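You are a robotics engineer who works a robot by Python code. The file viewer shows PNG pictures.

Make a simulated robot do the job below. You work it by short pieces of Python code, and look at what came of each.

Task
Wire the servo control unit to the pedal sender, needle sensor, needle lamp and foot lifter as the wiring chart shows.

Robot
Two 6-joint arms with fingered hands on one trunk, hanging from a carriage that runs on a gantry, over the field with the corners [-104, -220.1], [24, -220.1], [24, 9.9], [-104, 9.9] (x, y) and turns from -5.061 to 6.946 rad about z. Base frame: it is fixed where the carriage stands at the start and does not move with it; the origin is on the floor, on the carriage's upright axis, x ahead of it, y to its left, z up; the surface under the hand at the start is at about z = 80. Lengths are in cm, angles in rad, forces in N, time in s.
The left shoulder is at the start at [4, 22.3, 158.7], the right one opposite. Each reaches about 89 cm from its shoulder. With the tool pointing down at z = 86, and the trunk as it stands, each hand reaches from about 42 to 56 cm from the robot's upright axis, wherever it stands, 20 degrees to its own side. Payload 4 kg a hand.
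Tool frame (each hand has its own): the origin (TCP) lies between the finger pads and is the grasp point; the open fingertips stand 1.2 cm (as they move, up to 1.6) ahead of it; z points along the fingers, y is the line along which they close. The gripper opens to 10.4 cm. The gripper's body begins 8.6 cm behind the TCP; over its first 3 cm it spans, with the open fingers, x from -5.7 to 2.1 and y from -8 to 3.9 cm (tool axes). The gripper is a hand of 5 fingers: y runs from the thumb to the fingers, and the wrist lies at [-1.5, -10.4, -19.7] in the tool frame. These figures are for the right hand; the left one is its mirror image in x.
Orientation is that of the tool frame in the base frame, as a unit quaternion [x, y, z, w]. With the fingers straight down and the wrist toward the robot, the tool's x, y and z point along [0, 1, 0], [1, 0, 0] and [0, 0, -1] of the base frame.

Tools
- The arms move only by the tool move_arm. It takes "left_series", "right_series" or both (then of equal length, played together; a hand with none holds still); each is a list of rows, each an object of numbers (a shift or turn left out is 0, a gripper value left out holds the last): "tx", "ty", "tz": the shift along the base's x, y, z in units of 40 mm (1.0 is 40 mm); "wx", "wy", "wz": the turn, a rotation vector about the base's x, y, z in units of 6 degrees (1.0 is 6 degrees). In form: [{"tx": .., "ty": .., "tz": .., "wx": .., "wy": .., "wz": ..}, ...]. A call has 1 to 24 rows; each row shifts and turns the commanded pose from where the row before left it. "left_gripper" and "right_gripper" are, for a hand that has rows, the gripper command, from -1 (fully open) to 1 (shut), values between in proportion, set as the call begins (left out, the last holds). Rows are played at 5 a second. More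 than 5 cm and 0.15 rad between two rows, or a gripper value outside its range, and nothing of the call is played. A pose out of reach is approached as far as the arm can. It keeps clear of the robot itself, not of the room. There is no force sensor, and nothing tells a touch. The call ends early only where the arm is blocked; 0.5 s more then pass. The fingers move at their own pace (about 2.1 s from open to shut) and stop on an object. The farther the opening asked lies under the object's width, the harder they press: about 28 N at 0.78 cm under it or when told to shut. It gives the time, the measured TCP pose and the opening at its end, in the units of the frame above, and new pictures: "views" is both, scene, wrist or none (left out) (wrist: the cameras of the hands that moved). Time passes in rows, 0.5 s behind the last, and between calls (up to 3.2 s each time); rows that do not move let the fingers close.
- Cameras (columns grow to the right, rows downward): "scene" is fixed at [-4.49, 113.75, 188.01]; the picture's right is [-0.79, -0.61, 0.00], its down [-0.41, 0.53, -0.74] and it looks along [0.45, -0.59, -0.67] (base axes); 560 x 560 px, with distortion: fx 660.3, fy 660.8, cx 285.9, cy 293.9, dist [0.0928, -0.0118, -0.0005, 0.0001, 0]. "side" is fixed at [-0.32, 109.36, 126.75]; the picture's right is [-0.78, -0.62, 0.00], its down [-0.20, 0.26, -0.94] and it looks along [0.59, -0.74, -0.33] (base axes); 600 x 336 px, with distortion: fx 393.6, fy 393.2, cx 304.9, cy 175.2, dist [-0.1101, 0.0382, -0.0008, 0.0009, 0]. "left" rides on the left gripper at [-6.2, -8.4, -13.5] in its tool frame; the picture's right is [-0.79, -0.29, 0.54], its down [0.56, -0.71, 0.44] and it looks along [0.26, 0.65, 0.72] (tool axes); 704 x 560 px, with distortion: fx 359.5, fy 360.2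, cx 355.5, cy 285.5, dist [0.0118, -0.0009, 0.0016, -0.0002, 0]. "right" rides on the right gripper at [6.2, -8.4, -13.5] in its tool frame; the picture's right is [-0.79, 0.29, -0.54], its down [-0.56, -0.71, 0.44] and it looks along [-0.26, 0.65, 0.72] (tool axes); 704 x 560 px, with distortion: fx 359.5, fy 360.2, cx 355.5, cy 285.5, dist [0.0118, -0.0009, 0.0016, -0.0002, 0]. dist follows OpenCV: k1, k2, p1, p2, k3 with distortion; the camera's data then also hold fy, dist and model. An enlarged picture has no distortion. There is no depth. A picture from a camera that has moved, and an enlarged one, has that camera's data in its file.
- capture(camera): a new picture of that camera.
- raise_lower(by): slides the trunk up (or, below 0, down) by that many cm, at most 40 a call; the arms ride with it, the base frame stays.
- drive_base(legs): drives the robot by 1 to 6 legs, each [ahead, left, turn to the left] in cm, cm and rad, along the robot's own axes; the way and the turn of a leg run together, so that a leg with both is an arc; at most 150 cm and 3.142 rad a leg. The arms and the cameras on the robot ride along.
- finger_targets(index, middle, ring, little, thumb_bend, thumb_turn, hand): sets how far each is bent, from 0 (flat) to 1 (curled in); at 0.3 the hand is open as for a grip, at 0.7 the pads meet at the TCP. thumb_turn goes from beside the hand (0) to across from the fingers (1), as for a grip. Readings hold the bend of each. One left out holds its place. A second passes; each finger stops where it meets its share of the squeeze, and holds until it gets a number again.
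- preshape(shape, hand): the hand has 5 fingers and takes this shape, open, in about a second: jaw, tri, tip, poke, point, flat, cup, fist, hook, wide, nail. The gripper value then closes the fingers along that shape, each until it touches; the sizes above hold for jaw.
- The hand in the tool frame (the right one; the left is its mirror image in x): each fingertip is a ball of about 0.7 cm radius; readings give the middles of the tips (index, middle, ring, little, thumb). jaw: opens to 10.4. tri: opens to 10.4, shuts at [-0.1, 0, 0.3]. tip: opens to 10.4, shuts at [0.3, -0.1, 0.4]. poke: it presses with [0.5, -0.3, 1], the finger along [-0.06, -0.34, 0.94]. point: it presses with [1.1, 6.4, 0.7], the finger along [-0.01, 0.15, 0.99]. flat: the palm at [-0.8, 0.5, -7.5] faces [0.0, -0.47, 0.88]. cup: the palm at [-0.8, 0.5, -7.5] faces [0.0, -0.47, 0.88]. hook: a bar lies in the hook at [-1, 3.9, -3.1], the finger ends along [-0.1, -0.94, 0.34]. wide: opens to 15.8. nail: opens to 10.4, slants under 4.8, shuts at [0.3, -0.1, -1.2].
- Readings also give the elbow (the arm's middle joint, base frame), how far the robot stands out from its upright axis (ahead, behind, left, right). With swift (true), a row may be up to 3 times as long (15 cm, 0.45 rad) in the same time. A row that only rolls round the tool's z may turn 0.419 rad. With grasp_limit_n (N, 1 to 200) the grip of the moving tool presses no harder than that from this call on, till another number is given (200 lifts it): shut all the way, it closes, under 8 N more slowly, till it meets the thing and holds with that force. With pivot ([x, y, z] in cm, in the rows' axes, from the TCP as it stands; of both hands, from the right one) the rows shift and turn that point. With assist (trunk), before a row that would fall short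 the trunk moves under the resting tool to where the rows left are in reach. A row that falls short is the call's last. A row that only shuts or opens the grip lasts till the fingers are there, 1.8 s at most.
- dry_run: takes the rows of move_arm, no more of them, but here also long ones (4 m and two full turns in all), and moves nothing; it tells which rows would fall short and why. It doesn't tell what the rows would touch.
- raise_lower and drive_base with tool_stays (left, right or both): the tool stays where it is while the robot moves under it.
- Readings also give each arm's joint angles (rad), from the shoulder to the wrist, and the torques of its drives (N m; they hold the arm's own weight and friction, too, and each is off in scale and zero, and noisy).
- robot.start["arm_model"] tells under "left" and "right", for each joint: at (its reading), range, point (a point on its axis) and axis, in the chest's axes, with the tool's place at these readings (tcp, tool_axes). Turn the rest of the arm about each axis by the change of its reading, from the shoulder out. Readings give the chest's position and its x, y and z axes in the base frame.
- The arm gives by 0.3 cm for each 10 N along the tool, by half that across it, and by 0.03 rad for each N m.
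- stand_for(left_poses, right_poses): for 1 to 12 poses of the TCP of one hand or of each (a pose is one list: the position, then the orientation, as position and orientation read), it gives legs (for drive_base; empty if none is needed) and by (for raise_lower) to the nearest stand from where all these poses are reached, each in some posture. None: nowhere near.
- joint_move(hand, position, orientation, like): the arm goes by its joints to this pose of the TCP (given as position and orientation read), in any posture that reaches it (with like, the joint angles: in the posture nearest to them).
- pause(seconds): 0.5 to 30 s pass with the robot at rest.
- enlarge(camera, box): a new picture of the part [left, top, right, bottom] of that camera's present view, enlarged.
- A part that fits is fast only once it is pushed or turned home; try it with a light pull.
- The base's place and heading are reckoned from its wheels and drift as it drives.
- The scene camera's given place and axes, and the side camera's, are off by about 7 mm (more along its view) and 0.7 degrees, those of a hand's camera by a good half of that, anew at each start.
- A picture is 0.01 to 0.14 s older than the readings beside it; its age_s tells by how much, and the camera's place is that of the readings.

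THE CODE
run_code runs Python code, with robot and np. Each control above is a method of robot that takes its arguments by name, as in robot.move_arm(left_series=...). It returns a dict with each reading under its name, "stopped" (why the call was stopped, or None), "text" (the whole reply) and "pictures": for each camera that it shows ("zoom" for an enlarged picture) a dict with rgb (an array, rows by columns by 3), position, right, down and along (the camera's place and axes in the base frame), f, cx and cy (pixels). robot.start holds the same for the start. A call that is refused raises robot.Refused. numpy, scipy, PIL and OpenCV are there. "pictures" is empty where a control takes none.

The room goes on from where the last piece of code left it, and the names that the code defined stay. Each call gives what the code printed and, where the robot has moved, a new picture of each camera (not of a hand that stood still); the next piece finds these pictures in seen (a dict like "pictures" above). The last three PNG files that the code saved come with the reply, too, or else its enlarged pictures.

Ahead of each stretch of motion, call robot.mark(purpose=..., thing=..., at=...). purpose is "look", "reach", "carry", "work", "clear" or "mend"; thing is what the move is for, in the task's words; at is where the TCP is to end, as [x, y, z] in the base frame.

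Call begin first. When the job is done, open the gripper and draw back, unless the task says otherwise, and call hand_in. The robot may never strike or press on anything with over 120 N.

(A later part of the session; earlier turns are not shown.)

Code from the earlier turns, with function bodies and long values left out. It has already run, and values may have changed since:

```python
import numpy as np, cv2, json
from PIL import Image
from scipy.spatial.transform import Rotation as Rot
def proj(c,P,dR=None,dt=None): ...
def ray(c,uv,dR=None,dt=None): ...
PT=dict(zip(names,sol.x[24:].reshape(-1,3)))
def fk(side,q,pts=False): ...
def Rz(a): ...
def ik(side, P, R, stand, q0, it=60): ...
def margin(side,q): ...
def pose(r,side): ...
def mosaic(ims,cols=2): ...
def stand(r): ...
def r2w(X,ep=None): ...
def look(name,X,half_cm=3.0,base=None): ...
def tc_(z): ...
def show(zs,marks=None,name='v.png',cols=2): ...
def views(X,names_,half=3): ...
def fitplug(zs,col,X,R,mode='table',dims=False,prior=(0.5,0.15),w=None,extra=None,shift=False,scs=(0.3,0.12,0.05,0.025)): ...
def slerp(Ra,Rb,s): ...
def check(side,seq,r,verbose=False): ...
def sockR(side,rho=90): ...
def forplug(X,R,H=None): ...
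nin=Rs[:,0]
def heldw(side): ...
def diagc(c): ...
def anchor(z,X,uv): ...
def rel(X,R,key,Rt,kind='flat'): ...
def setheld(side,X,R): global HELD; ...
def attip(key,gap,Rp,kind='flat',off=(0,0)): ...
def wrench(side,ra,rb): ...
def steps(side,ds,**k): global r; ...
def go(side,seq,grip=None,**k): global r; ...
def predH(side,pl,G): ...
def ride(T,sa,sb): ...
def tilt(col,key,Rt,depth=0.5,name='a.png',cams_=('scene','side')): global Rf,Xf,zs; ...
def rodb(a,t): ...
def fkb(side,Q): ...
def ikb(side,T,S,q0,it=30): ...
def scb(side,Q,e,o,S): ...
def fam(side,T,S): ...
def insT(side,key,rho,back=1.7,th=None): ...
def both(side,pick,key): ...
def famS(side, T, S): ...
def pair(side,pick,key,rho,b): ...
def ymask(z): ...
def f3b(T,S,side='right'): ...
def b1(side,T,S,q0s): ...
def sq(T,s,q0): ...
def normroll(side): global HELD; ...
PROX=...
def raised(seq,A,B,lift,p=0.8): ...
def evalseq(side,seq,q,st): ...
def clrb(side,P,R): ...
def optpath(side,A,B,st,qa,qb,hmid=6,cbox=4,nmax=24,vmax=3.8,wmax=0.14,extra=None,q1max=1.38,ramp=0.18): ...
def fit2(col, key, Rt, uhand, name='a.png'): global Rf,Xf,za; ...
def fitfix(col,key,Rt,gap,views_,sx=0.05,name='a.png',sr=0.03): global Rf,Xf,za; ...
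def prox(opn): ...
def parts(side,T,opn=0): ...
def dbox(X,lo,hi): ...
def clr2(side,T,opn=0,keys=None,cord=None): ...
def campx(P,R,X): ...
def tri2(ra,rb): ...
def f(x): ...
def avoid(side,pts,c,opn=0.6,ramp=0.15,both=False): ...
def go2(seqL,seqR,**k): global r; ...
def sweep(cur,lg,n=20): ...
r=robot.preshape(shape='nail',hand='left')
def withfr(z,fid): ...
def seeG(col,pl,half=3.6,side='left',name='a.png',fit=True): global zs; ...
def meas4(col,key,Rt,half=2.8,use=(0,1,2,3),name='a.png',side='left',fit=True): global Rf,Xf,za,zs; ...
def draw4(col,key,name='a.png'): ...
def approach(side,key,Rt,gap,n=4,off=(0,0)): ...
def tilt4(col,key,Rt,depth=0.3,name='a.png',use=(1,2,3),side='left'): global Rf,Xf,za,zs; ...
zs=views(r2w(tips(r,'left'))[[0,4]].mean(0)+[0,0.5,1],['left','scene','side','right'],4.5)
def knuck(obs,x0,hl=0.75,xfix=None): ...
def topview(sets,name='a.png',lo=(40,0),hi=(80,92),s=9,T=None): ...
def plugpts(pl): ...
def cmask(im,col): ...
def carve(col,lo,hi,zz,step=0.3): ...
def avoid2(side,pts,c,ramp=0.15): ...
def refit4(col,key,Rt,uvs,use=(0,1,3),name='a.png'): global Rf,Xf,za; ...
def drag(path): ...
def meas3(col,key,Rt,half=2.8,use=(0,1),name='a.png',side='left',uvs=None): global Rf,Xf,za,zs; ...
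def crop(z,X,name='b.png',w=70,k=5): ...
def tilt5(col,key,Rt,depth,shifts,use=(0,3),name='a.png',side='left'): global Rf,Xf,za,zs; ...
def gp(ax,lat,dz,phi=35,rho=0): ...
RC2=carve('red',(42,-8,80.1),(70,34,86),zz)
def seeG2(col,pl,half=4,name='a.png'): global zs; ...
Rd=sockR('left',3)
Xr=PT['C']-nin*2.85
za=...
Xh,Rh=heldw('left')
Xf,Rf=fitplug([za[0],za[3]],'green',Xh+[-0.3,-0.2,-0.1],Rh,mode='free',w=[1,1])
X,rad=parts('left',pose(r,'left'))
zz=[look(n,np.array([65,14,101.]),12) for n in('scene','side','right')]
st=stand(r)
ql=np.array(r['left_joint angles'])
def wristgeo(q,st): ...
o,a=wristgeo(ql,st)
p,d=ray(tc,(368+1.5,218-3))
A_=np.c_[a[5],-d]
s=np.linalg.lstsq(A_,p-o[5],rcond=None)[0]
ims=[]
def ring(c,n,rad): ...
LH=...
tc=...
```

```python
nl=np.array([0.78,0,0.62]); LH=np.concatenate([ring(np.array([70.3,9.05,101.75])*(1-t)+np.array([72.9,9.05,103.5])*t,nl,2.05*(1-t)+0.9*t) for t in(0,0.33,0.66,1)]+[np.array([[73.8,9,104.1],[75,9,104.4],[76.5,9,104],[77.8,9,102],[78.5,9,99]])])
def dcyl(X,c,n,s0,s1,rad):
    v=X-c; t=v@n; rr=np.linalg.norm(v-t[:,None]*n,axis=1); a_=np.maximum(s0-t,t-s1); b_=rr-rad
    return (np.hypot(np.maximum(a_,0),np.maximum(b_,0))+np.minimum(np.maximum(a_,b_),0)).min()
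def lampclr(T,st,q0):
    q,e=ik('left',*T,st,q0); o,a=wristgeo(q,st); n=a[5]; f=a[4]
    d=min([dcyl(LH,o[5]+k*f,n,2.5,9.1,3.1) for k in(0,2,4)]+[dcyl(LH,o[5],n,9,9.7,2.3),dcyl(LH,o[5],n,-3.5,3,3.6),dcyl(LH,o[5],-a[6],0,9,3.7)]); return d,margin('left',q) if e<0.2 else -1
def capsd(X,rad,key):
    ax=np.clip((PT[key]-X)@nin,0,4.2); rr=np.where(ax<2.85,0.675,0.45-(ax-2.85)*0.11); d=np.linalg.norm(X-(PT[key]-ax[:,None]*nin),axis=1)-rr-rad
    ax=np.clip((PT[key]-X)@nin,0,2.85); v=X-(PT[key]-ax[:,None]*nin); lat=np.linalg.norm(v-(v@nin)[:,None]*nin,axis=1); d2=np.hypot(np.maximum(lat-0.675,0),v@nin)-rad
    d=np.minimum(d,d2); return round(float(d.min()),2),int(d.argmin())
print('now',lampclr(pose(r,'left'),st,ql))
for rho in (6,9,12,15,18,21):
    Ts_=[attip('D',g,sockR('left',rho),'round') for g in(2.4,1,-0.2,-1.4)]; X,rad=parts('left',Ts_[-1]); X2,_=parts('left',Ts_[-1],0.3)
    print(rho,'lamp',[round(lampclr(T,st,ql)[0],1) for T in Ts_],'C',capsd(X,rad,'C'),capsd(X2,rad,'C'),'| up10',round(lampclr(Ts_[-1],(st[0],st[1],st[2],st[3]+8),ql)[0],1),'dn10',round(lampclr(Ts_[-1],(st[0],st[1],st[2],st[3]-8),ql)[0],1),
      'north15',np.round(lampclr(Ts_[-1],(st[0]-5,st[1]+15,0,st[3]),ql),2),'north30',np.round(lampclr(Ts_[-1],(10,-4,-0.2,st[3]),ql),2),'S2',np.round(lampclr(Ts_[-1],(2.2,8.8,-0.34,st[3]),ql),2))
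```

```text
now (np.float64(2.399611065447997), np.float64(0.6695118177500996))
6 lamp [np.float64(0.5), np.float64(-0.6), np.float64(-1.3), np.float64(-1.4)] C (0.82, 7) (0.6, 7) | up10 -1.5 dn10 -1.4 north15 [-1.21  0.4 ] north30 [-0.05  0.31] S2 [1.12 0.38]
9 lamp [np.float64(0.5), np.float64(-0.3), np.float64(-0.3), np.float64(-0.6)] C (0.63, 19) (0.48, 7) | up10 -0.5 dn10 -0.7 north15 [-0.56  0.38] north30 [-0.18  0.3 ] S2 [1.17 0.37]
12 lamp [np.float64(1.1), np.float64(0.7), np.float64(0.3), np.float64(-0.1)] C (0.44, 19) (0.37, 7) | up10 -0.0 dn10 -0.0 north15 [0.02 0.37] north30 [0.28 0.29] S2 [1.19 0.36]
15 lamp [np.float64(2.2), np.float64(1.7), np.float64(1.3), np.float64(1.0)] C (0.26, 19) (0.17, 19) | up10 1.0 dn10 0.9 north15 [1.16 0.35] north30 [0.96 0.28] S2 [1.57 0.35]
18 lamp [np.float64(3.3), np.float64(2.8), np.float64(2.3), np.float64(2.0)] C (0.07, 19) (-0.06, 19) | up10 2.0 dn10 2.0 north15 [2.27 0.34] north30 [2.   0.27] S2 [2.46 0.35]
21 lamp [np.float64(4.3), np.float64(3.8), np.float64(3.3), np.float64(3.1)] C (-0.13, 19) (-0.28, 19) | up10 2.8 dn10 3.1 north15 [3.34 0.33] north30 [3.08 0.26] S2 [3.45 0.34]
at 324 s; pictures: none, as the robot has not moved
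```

```python
PROX[21]=[-0.1,-4.0,-6.0,1.2]
Rd=sockR('left',16.5); A=pose(r,'left'); B=attip('D',2.2,Rd,'round')
# move about the plug's pin, not about the TCP
Xa,Ra=heldw('left'); Xb=PT['D']-nin*(2.2+0.95)
Ry=Rot.from_rotvec(np.cross(Ra[:,0],Rd[:,0])).as_matrix()
seq=[]
for s in (0.12,0.33,0.58,0.8,0.94,1.0):
    Rr=Rot.from_rotvec(Rot.from_matrix(Rd@(Ry@Ra).T).as_rotvec()*s).as_matrix()@slerp(Ra,Ry@Ra,s**1.5); seq.append(forplug(Xa+(Xb-Xa)*s,Rr))
print([round(lampclr(T,st,ql)[0],1) for T in seq],[clr2('left',T,0,['C'],RC2[RC2[:,1]>24][::4]) for T in seq[-1:]])
assert check('left',seq,r)>0.25 and min(lampclr(T,st,ql)[0] for T in seq)>1.5
robot.mark(purpose='carry',thing='green plug to socket D',at=B[0].round(1).tolist())
go('left',seq)
meas3('green','D',Rd,3.1); print(proj(tc_(zs[3]),Xr))
zz=[look(n,np.array([68,12,101.]),8) for n in('scene','right')]; show(zz,None,'b.png')
```

```text
[np.float64(2.0), np.float64(1.5), np.float64(1.5), np.float64(2.0), np.float64(2.5), np.float64(2.7)] [{'table': (4.31, 18), 'box': (3.95, 20), 'C': (2.05, 7), 'cord': (0.17, 2)}]
check: margin 0.52 max dq 0.05 lowest elbow/wrist 102.9 end q [ 0.51  0.37  0.    1.08 -0.   -1.49  1.78]
Traceback (most recent call last):
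  File "code272", line 11, in <module>
    assert check('left',seq,r)>0.25 and min(lampclr(T,st,ql)[0] for T in seq)>1.5
           ^^^^^^^^^^^^^^^^^^^^^^^^^^^^^^^^^^^^^^^^^^^^^^^^^^^^^^^^^^^^^^^^^^^^^^
AssertionError
at 324 s; pictures: none, as the robot has not moved
```

```python
seq=[]
for s in (0.12,0.33,0.58,0.8,0.94,1.0):
    Rr=Rot.from_rotvec(Rot.from_matrix(Rd@(Ry@Ra).T).as_rotvec()*s).as_matrix()@slerp(Ra,Ry@Ra,s**2.5); seq.append(forplug(Xa+(Xb-Xa)*np.array([s**4,s,s]),Rr))
print([round(lampclr(T,st,ql)[0],1) for T in seq])
assert check('left',seq,r)>0.25 and min(lampclr(T,st,ql)[0] for T in seq)>1.5
robot.mark(purpose='carry',thing='green plug to socket D',at=B[0].round(1).tolist())
go('left',seq)
meas3('green','D',Rd,3.1); print(proj(tc_(zs[3]),Xr))
zz=[look(n,np.array([68,12,101.]),8) for n in('scene','right')]; show(zz,None,'b.png')
```

```text
[np.float64(2.1), np.float64(1.8), np.float64(2.0), np.float64(2.3), np.float64(2.6), np.float64(2.7)]
check: margin 0.52 max dq 0.06 lowest elbow/wrist 102.9 end q [ 0.51  0.37  0.    1.08 -0.   -1.49  1.78]
t 326.2 stop None pos [67.65, 27.13, 84.22] quat [-0.245, 0.949, -0.14, 0.137] open 0.33 q [0.504, 0.365, 0.0, 1.08, -0.012, -1.478, 1.775] base [23.44, -34.4, 0.201] chest [23.4, -34.4, 131.84]
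  err [-0.14  0.01 -0.06] [ 0.36 -0.15 -0.2 ] tips [-0.61, 0.64, -1.11] [0.22, -1.44, -1.27]
left hole None [576.7 286.9]
scene hole [155.  215.4] [154.4 214.6]
side hole [219.  135.9] [218.4 134.9]
right hole None [205.1 284.1]
tip rel socket [-2.12 -0.03 -0.16] front [-3.06 -0.04 -0.24] rot err deg (roll,pitch,yaw) [ 2.28 -4.71  0.97]
moved in hand [ 0.23 -0.04 -0.18] [ 1.91 -4.56  1.16]
[349.86 354.09]
at 326 s; pictures: scene, left, side, a.png, b.png
```

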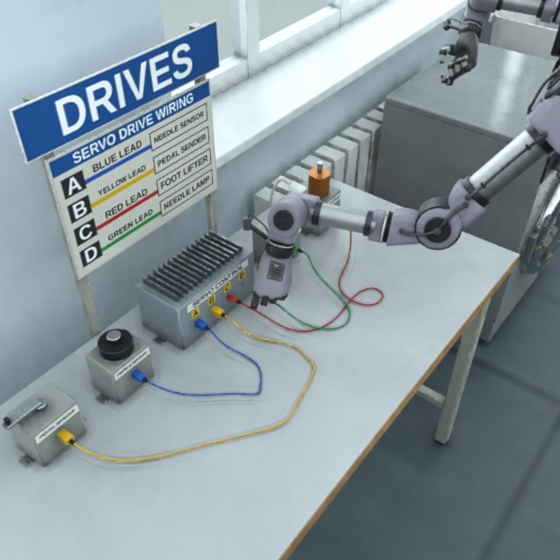

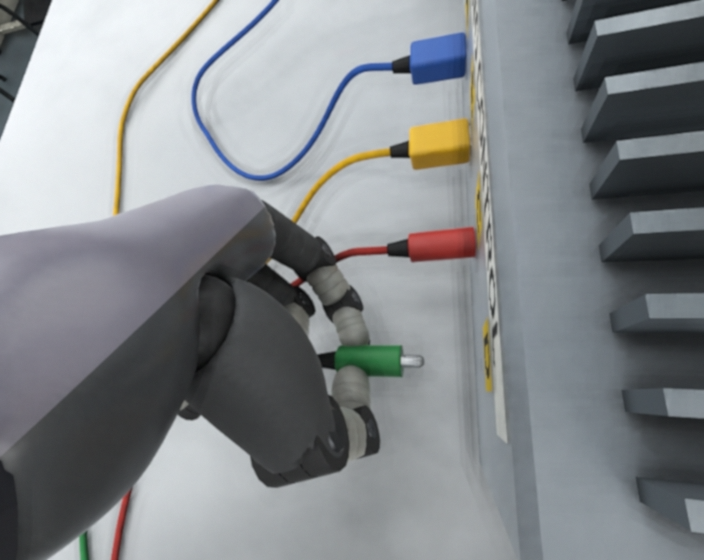

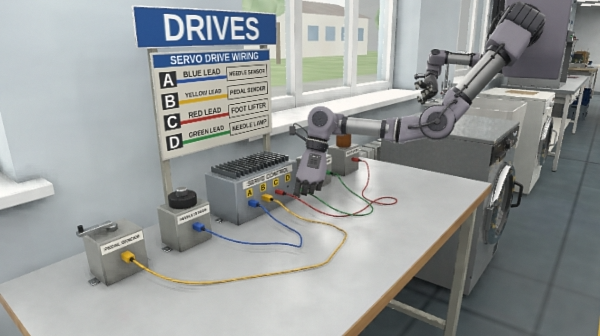

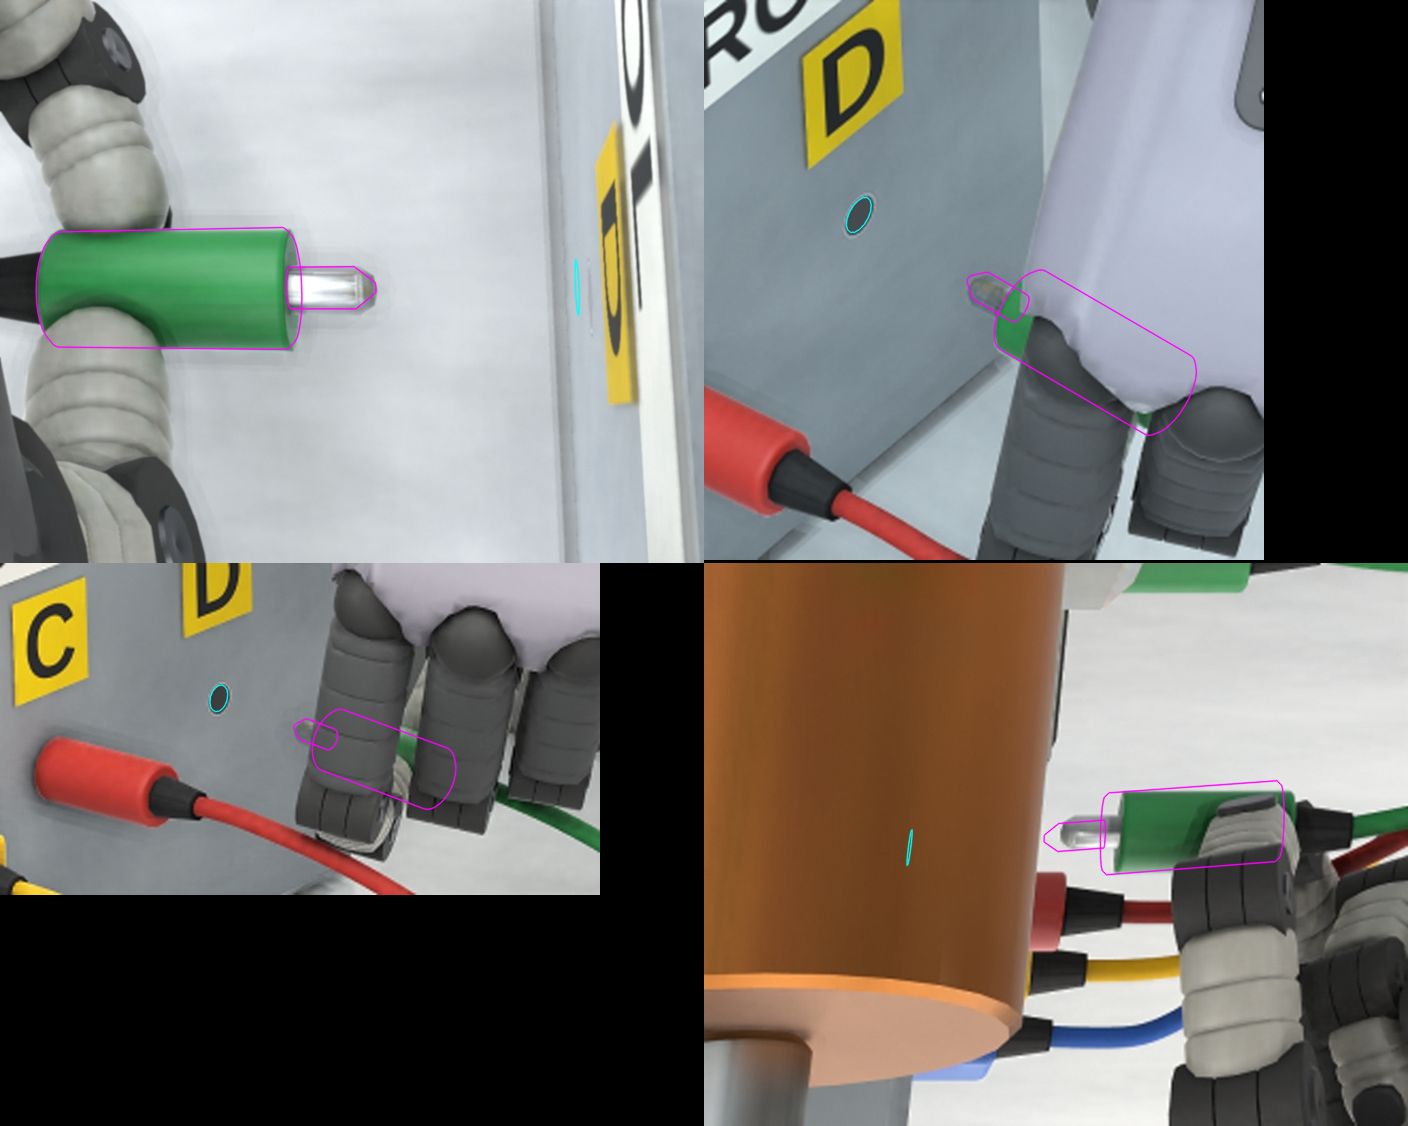

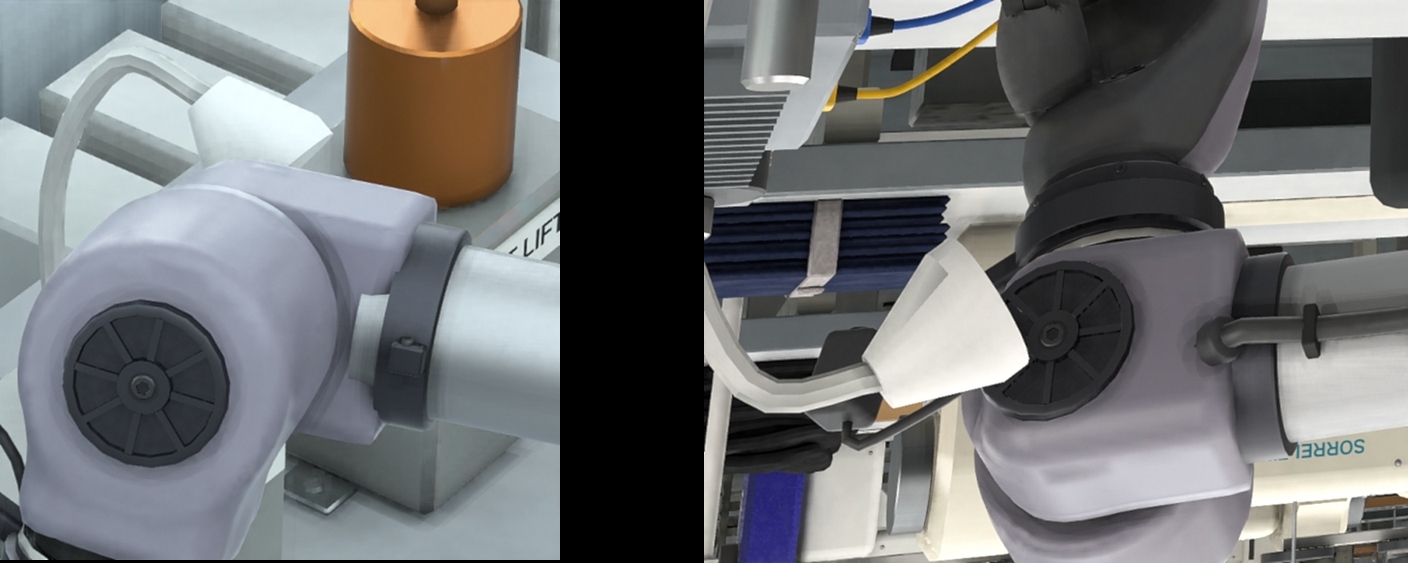

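```python
za=[anchor(zs[0],PT['D'],(590.5,297.5)),anchor(zs[1],PT['D'],(155,215.3)),anchor(zs[2],PT['D'],(219,135.9)),anchor(zs[3],Xr,(362,347))]
SH=[(za[i]['cx']-zs[i]['cx'],za[i]['cy']-zs[i]['cy']) for i in range(4)]; SF=[z['f'] for z in zs]
Xf,Rf=fitplug([za[0],za[1],za[3]],'green',Xf,Rd,mode='free',w=[1,0.7,1]); rel(Xf,Rf,'D',Rd,'round'); draw4('green','D')
ql=np.array(r['left_joint angles']); o,a=wristgeo(ql,st); zz=[look(n,np.array([68,14,102.]),8) for n in('scene','side','right')]; ims=[]
for z in zz:
    im=z['rgb'].copy(); tc=tc_(z)
    for ss_,rr,k in ((9.6,2.2,0),(9.0,3.0,0),(9.0,3.0,2.5),(3.2,3.1,0)): cv2.polylines(im,[(proj(tc,ring(o[5]+ss_*a[5]+k*a[4],a[5],rr))*8).astype(np.int32)],True,(255,0,0),1,cv2.LINE_AA,3)
    for k in (0,72): cv2.polylines(im,[(proj(tc,LH[k:k+24])*8).astype(np.int32)],True,(0,0,255),1,cv2.LINE_AA,3)
    ims.append(im)
Image.fromarray(mosaic(ims,2)).save('b.png'); print(o[5]+9.6*a[5],a[5])
```

```text
left anchor shift px [13.79 10.58]
scene anchor shift px [0.59 0.73]
side anchor shift px [0.63 0.96]
right anchor shift px [12.14 -7.09]
tip rel socket [-2.21  0.11 -0.15] front [-3.16  0.08 -0.15] rot err deg (roll,pitch,yaw) [ 0.21 -0.11  1.68]
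[ 67.94  13.17 102.45] [ 0.35 -0.88 -0.32]
at 326 s; pictures: a.png, b.png
```

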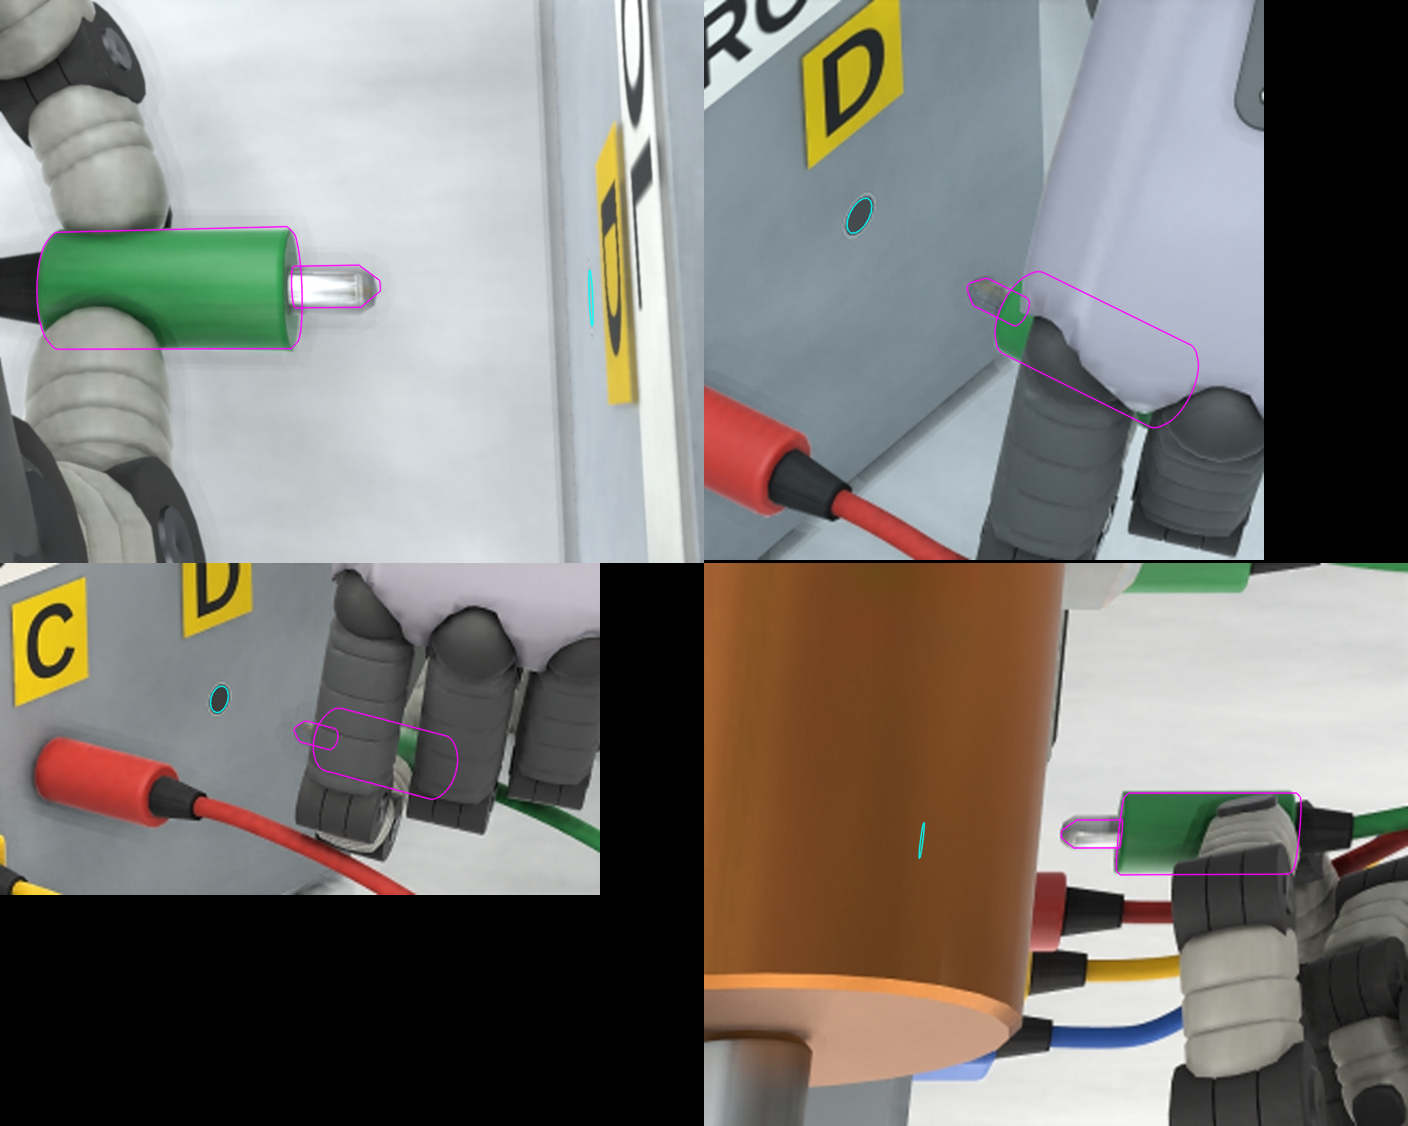

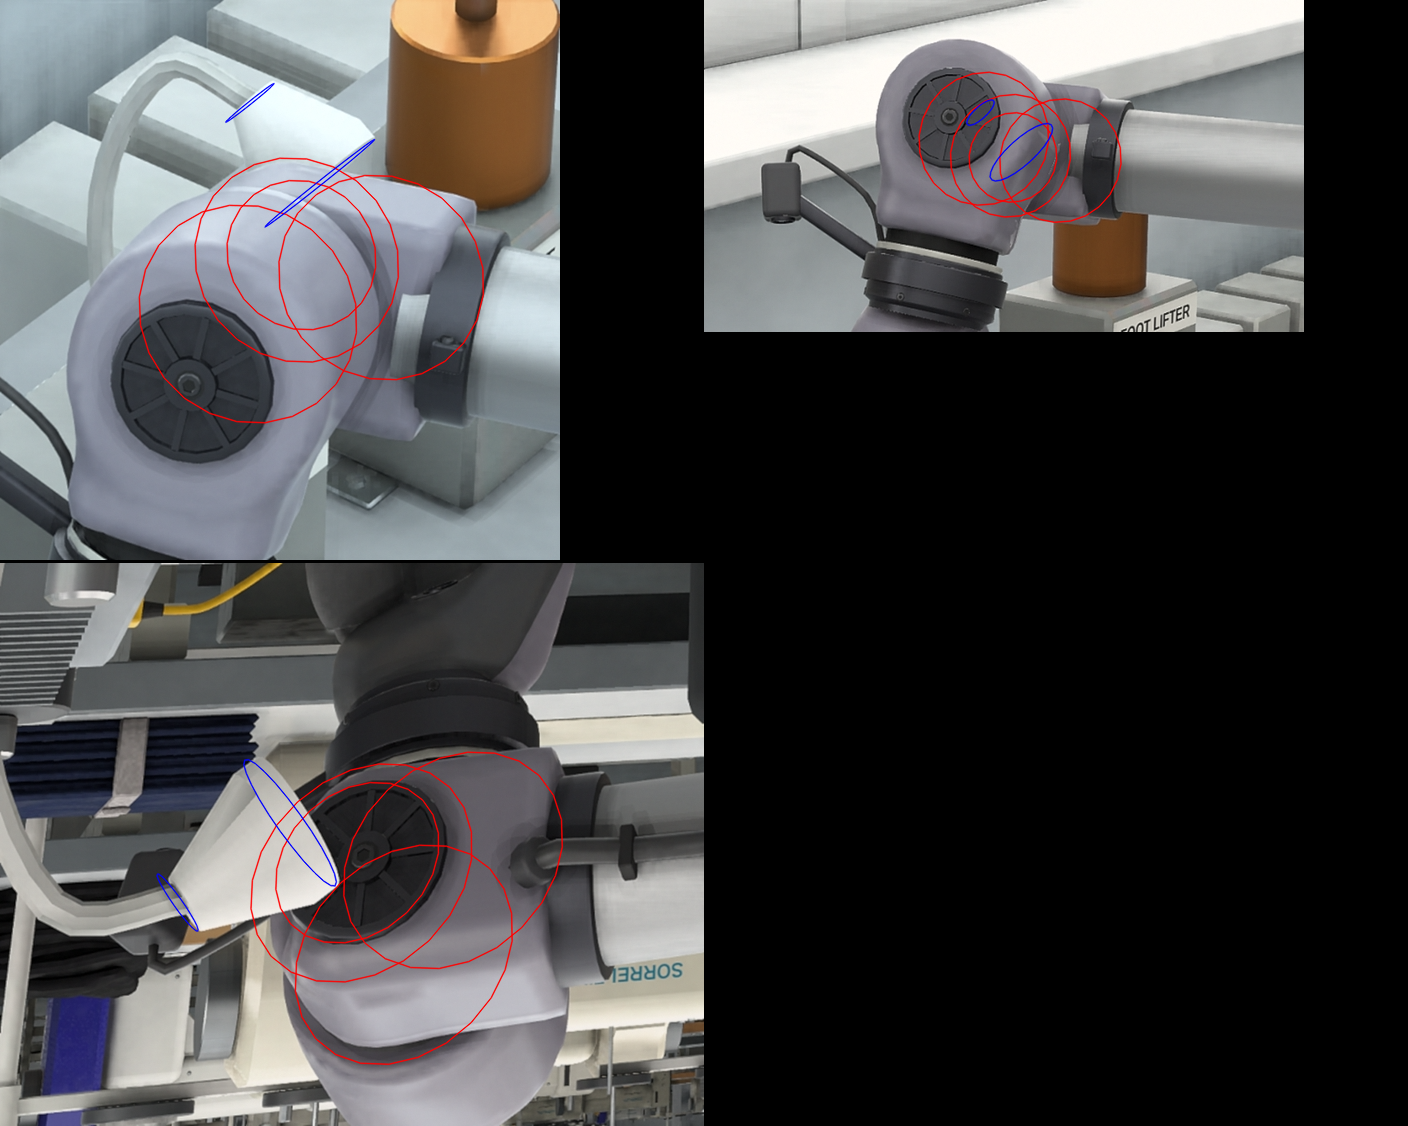

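```python
setheld('left',Xf,Rf)
robot.mark(purpose='work',thing='green plug into socket D',at=attip('D',-0.95,Rd,'round')[0].round(1).tolist())
steps('left',[((1.3,-0.04,0.1),3),((0.62,-0.02,0.04),2)])
Xf,Rf=heldw('left'); rel(Xf,Rf,'D',Rd,'round')
zs=views(PT['D']-nin*1.6,['left','scene','side','right'],2.8); za=[]
for z,s,f0 in zip(zs,SH,SF): z=dict(z); z['cx']+=s[0]*z['f']/f0; z['cy']+=s[1]*z['f']/f0; za.append(z)
print(proj(tc_(za[3]),Xr))
Xf,Rf=fitplug([za[0],za[1],za[3]],'green',Xf,Rf,mode='free',w=[1,0.7,1],prior=(0.3,0.05)); rel(Xf,Rf,'D',Rd,'round'); draw4('green','D')
Image.fromarray(mosaic([crop(za[1],PT['D']),crop(za[2],PT['D'],w=45,k=7)],2)).save('b.png')
```

```text
t 327.7 stop None pos [69.56, 26.91, 84.22] quat [-0.249, 0.949, -0.14, 0.137] open 0.33 q [0.574, 0.335, 0.0, 0.983, -0.049, -1.45, 1.778] base [23.44, -34.4, 0.201] chest [23.38, -34.4, 131.84]
  tips [-0.61, 0.64, -1.11] [0.22, -1.44, -1.27]
tip rel socket [-0.3  -0.1  -0.15] front [-1.25 -0.13 -0.15] rot err deg (roll,pitch,yaw) [ 0.15 -0.04  2.12]
[408.49 347.74]
tip rel socket [-0.34 -0.08  0.01] front [-1.29 -0.1   0.  ] rot err deg (roll,pitch,yaw) [ 0.42 -0.34  1.12]
at 328 s; pictures: scene, left, side, a.png, b.png
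```

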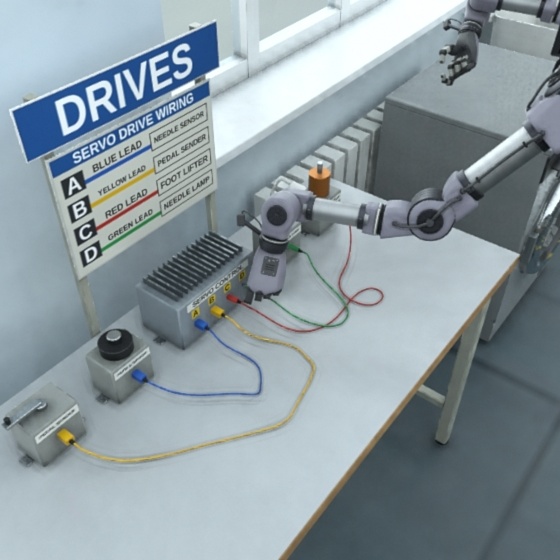

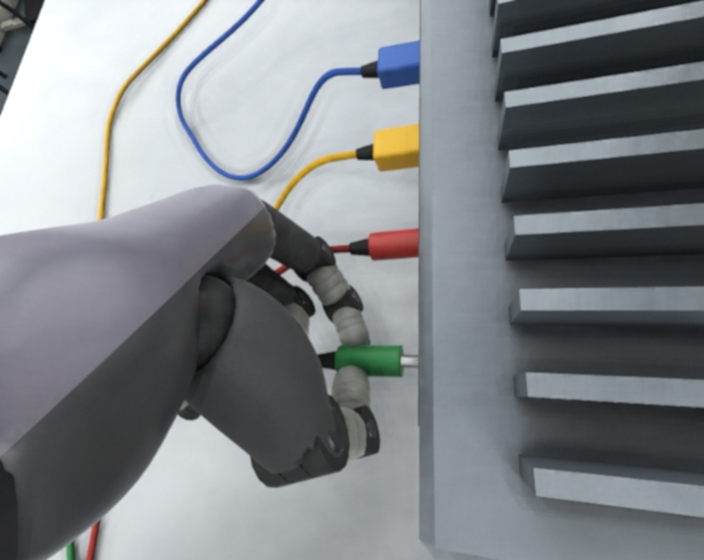

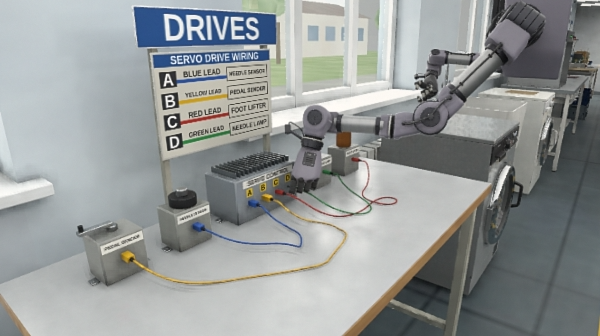

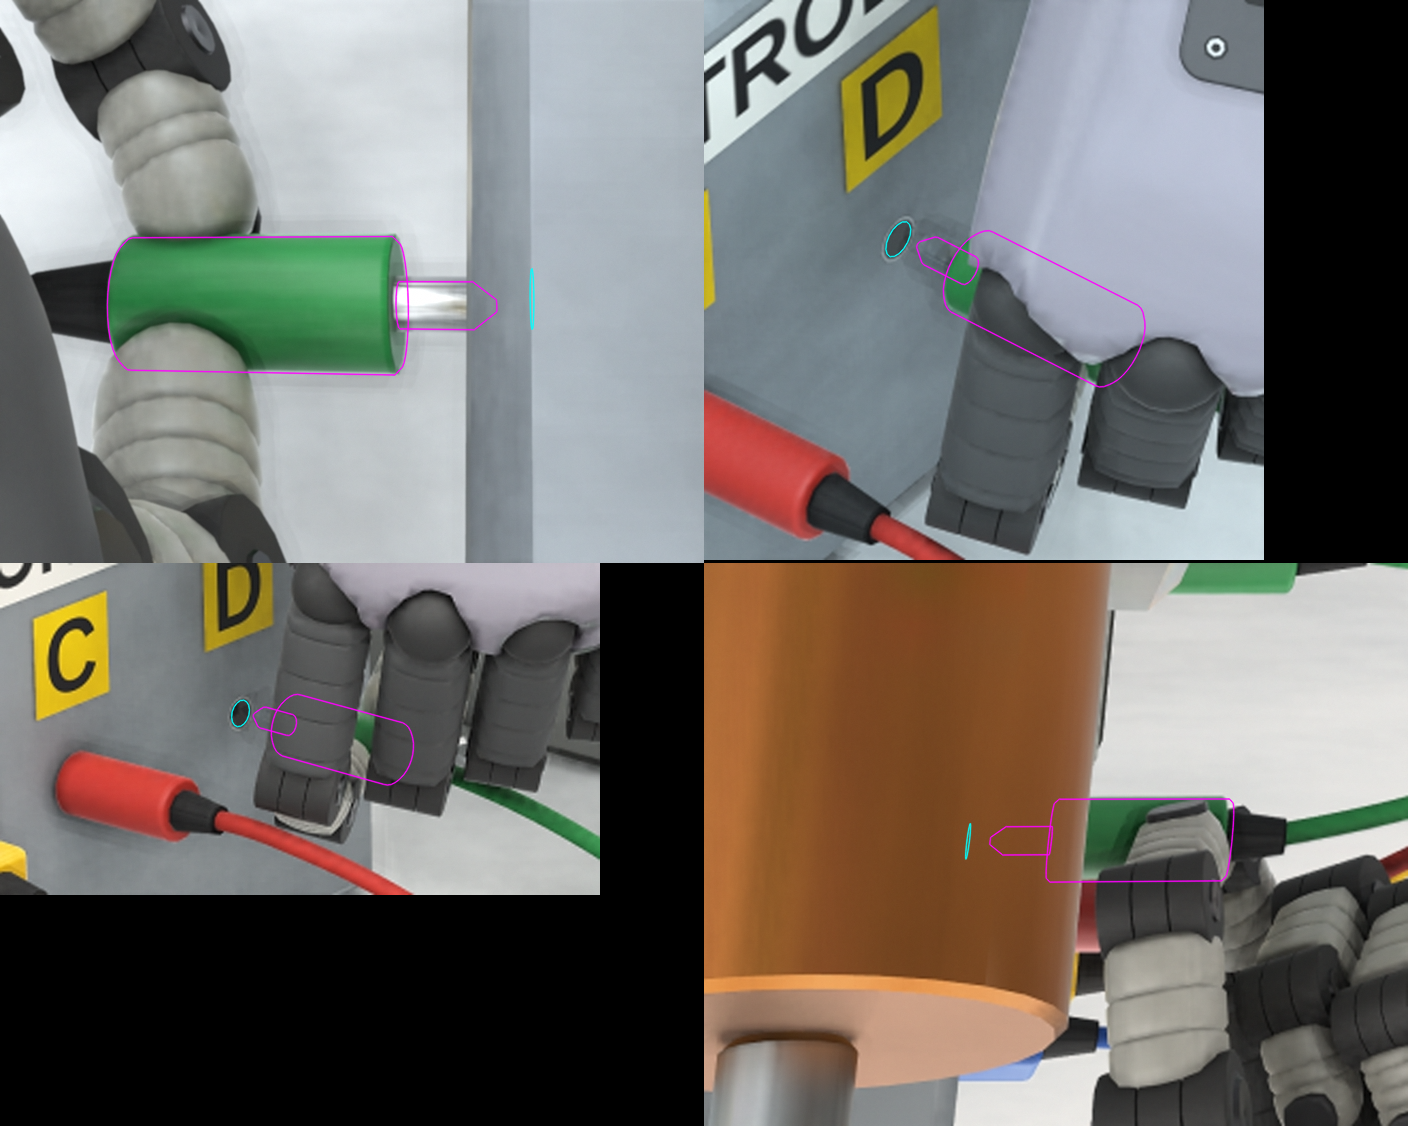

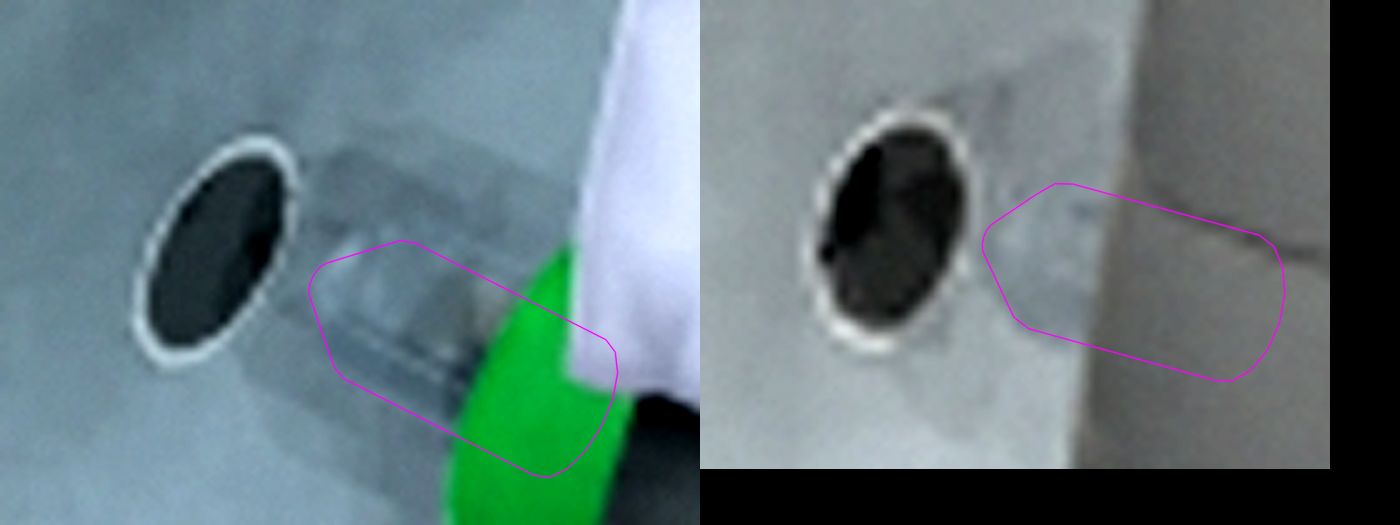

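```python
r0=r
steps('left',[((0.2,0.11,0.0),2),((0.6,0.0,0.02),2),((0.9,0.03,0.2),4)])
wrench('left',r,r0)
def tilt6(col,key,Rt,depth,use=(0,1,3),name='a.png'):
    global zs,za,Xf,Rf
    zs=views(PT[key]-nin*1.8,['left','scene','side','right'],2.8); za=[]
    for z,s,f0 in zip(zs,SH,SF): z=dict(z); z['cx']+=s[0]*z['f']/f0; z['cy']+=s[1]*z['f']/f0; za.append(z)
    def ex(X,R):
        m=X+R[:,0]*(0.95+max(0,(PT[key]-X)@nin))/2-PT[key]; return np.r_[m[1]/0.04,m[2]/0.04]
    Xf,Rf=fitplug([za[i] for i in use],col,PT[key]-nin*depth,Rt,mode='free',w=[1]*len(use),prior=(0.5,0.15),extra=ex,scs=(0.3,0.2,0.1,0.05,0.025)); rel(Xf,Rf,key,Rt,'round'); draw4(col,key,name)
tilt6('green','D',Rd,0.3); print('lamp gap',lampclr(pose(r,'left'),stand(r),np.array(r['left_joint angles'])))
```

```text
t 329.7 stop None pos [70.82, 27.33, 84.38] quat [-0.251, 0.949, -0.137, 0.135] open 0.31 q [0.641, 0.321, 0.0, 0.878, -0.075, -1.412, 1.773] base [23.43, -34.4, 0.201] chest [23.26, -34.45, 131.93]
  tips [-0.65, 0.67, -1.2] [0.44, -1.28, -1.33]
dtau [ 5.75 -5.79  2.81  0.97  1.98  0.12] force by hand [11.09 -3.78  1.17] resid [ 0.31 -0.13 -0.5  -0.4  -0.1  -0.02]
tip rel socket [0.49 0.02 0.03] front [-0.46  0.12  0.03] rot err deg (roll,pitch,yaw) [ 1.87 -0.05 -6.29]
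lamp gap (np.float64(1.5531892558044642), np.float64(0.5988376022336139))
at 330 s; pictures: scene, left, side, a.png
```

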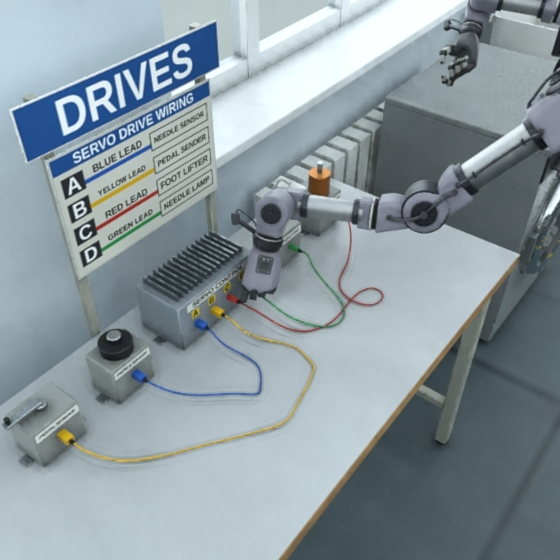

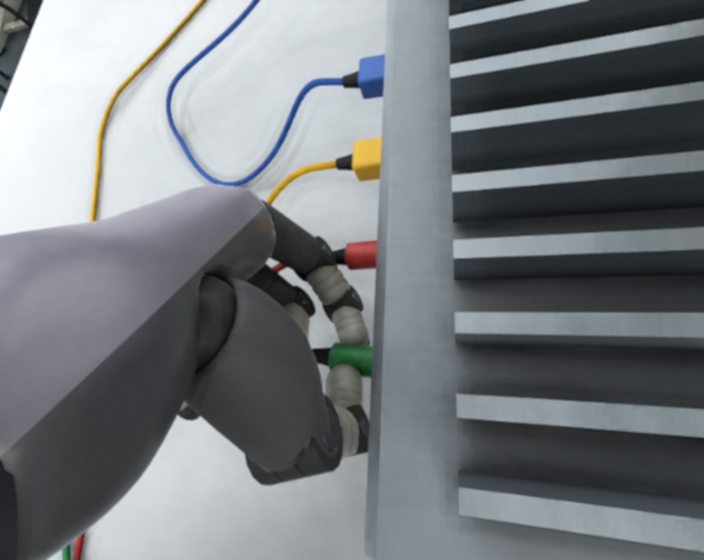

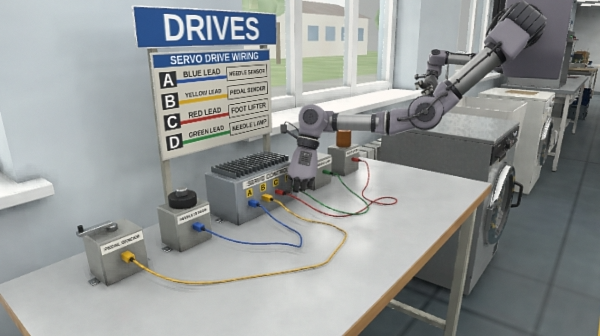

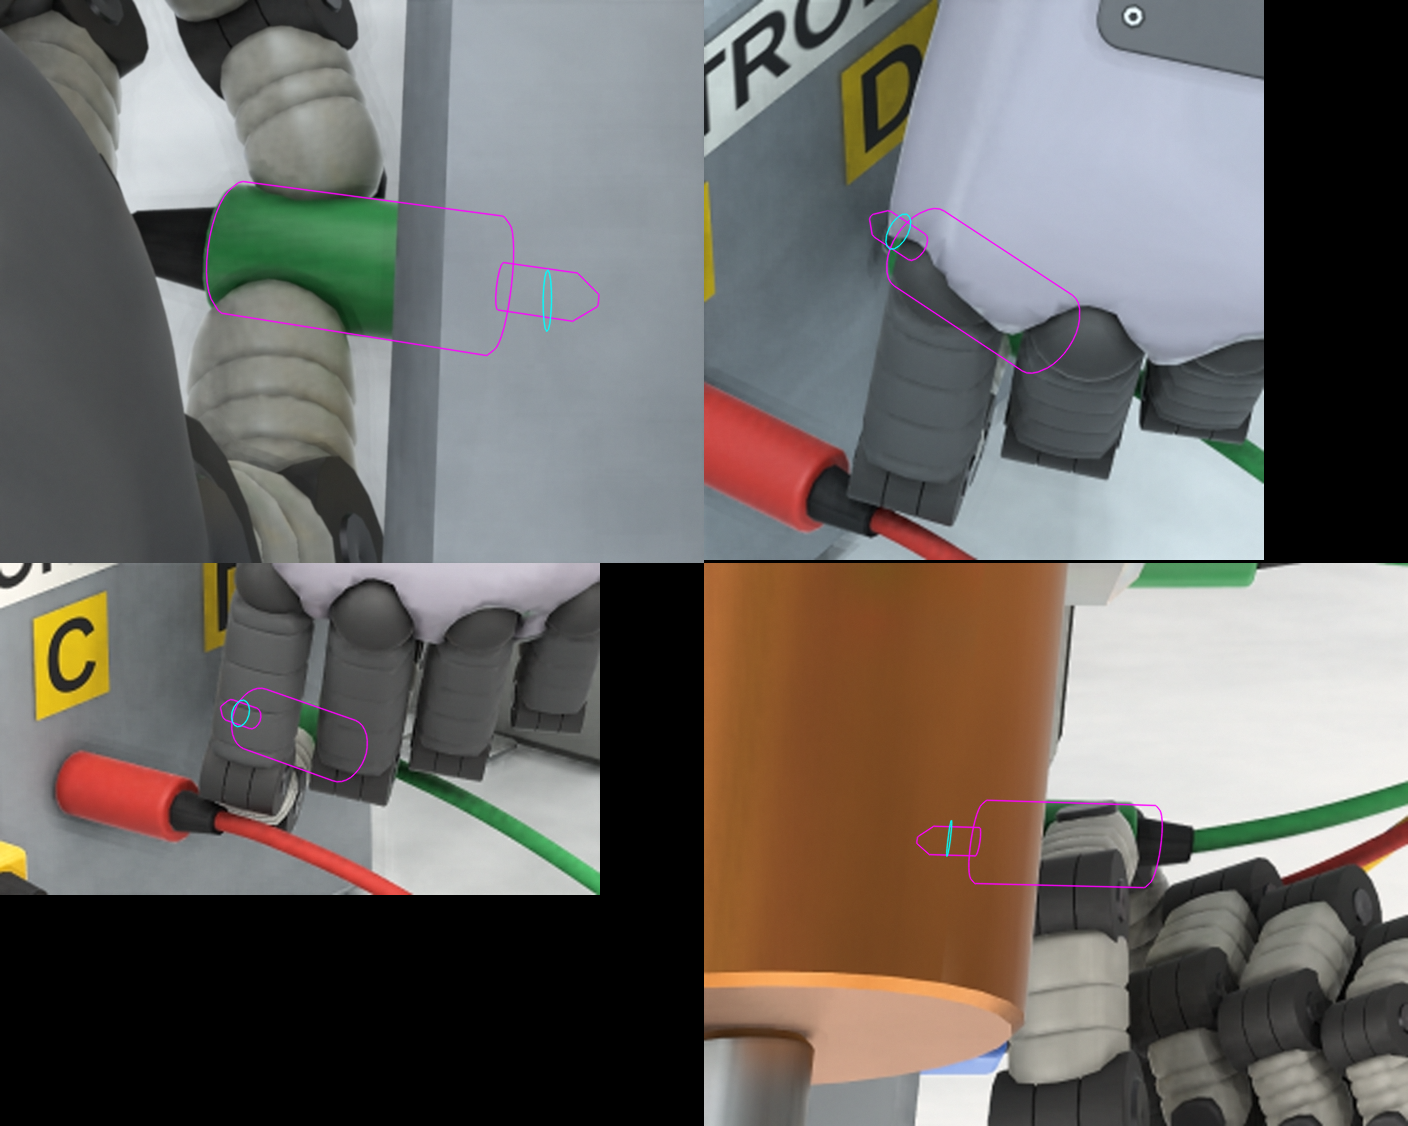

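```python
steps('left',[((0.05,-0.32,0.02),2),((0.4,-0.05,0.05),3)])
wrench('left',r,r0); tilt6('green','D',Rd,0.15,(0,1)); print('lamp gap',lampclr(pose(r,'left'),stand(r),np.array(r['left_joint angles'])))
zh=look('left',PT['D']+[-2,2.6,0],5); Image.fromarray(zh['rgb']).save('b.png')
```

```text
t 331.2 stop None pos [71.13, 27.04, 84.62] quat [-0.252, 0.948, -0.137, 0.135] open 0.35 q [0.648, 0.314, 0.0, 0.874, -0.084, -1.415, 1.778] base [23.44, -34.4, 0.201] chest [23.29, -34.43, 131.93]
  tips [-0.62, 0.66, -1.14] [0.46, -1.19, -1.36]
dtau [ 6.56 -6.76  2.4   1.09  1.88 -0.01] force by hand [11.67 -5.03  1.59] resid [ 0.75 -0.18 -1.17 -0.5  -0.26 -0.13]
tip rel socket [ 0.83  0.03 -0.02] front [-0.11  0.04  0.07] rot err deg (roll,pitch,yaw) [-2.41  5.35 -0.46]
lamp gap (np.float64(1.2948175741475136), np.float64(0.5901749347678489))
at 331 s; pictures: scene, left, side, a.png, b.png
```

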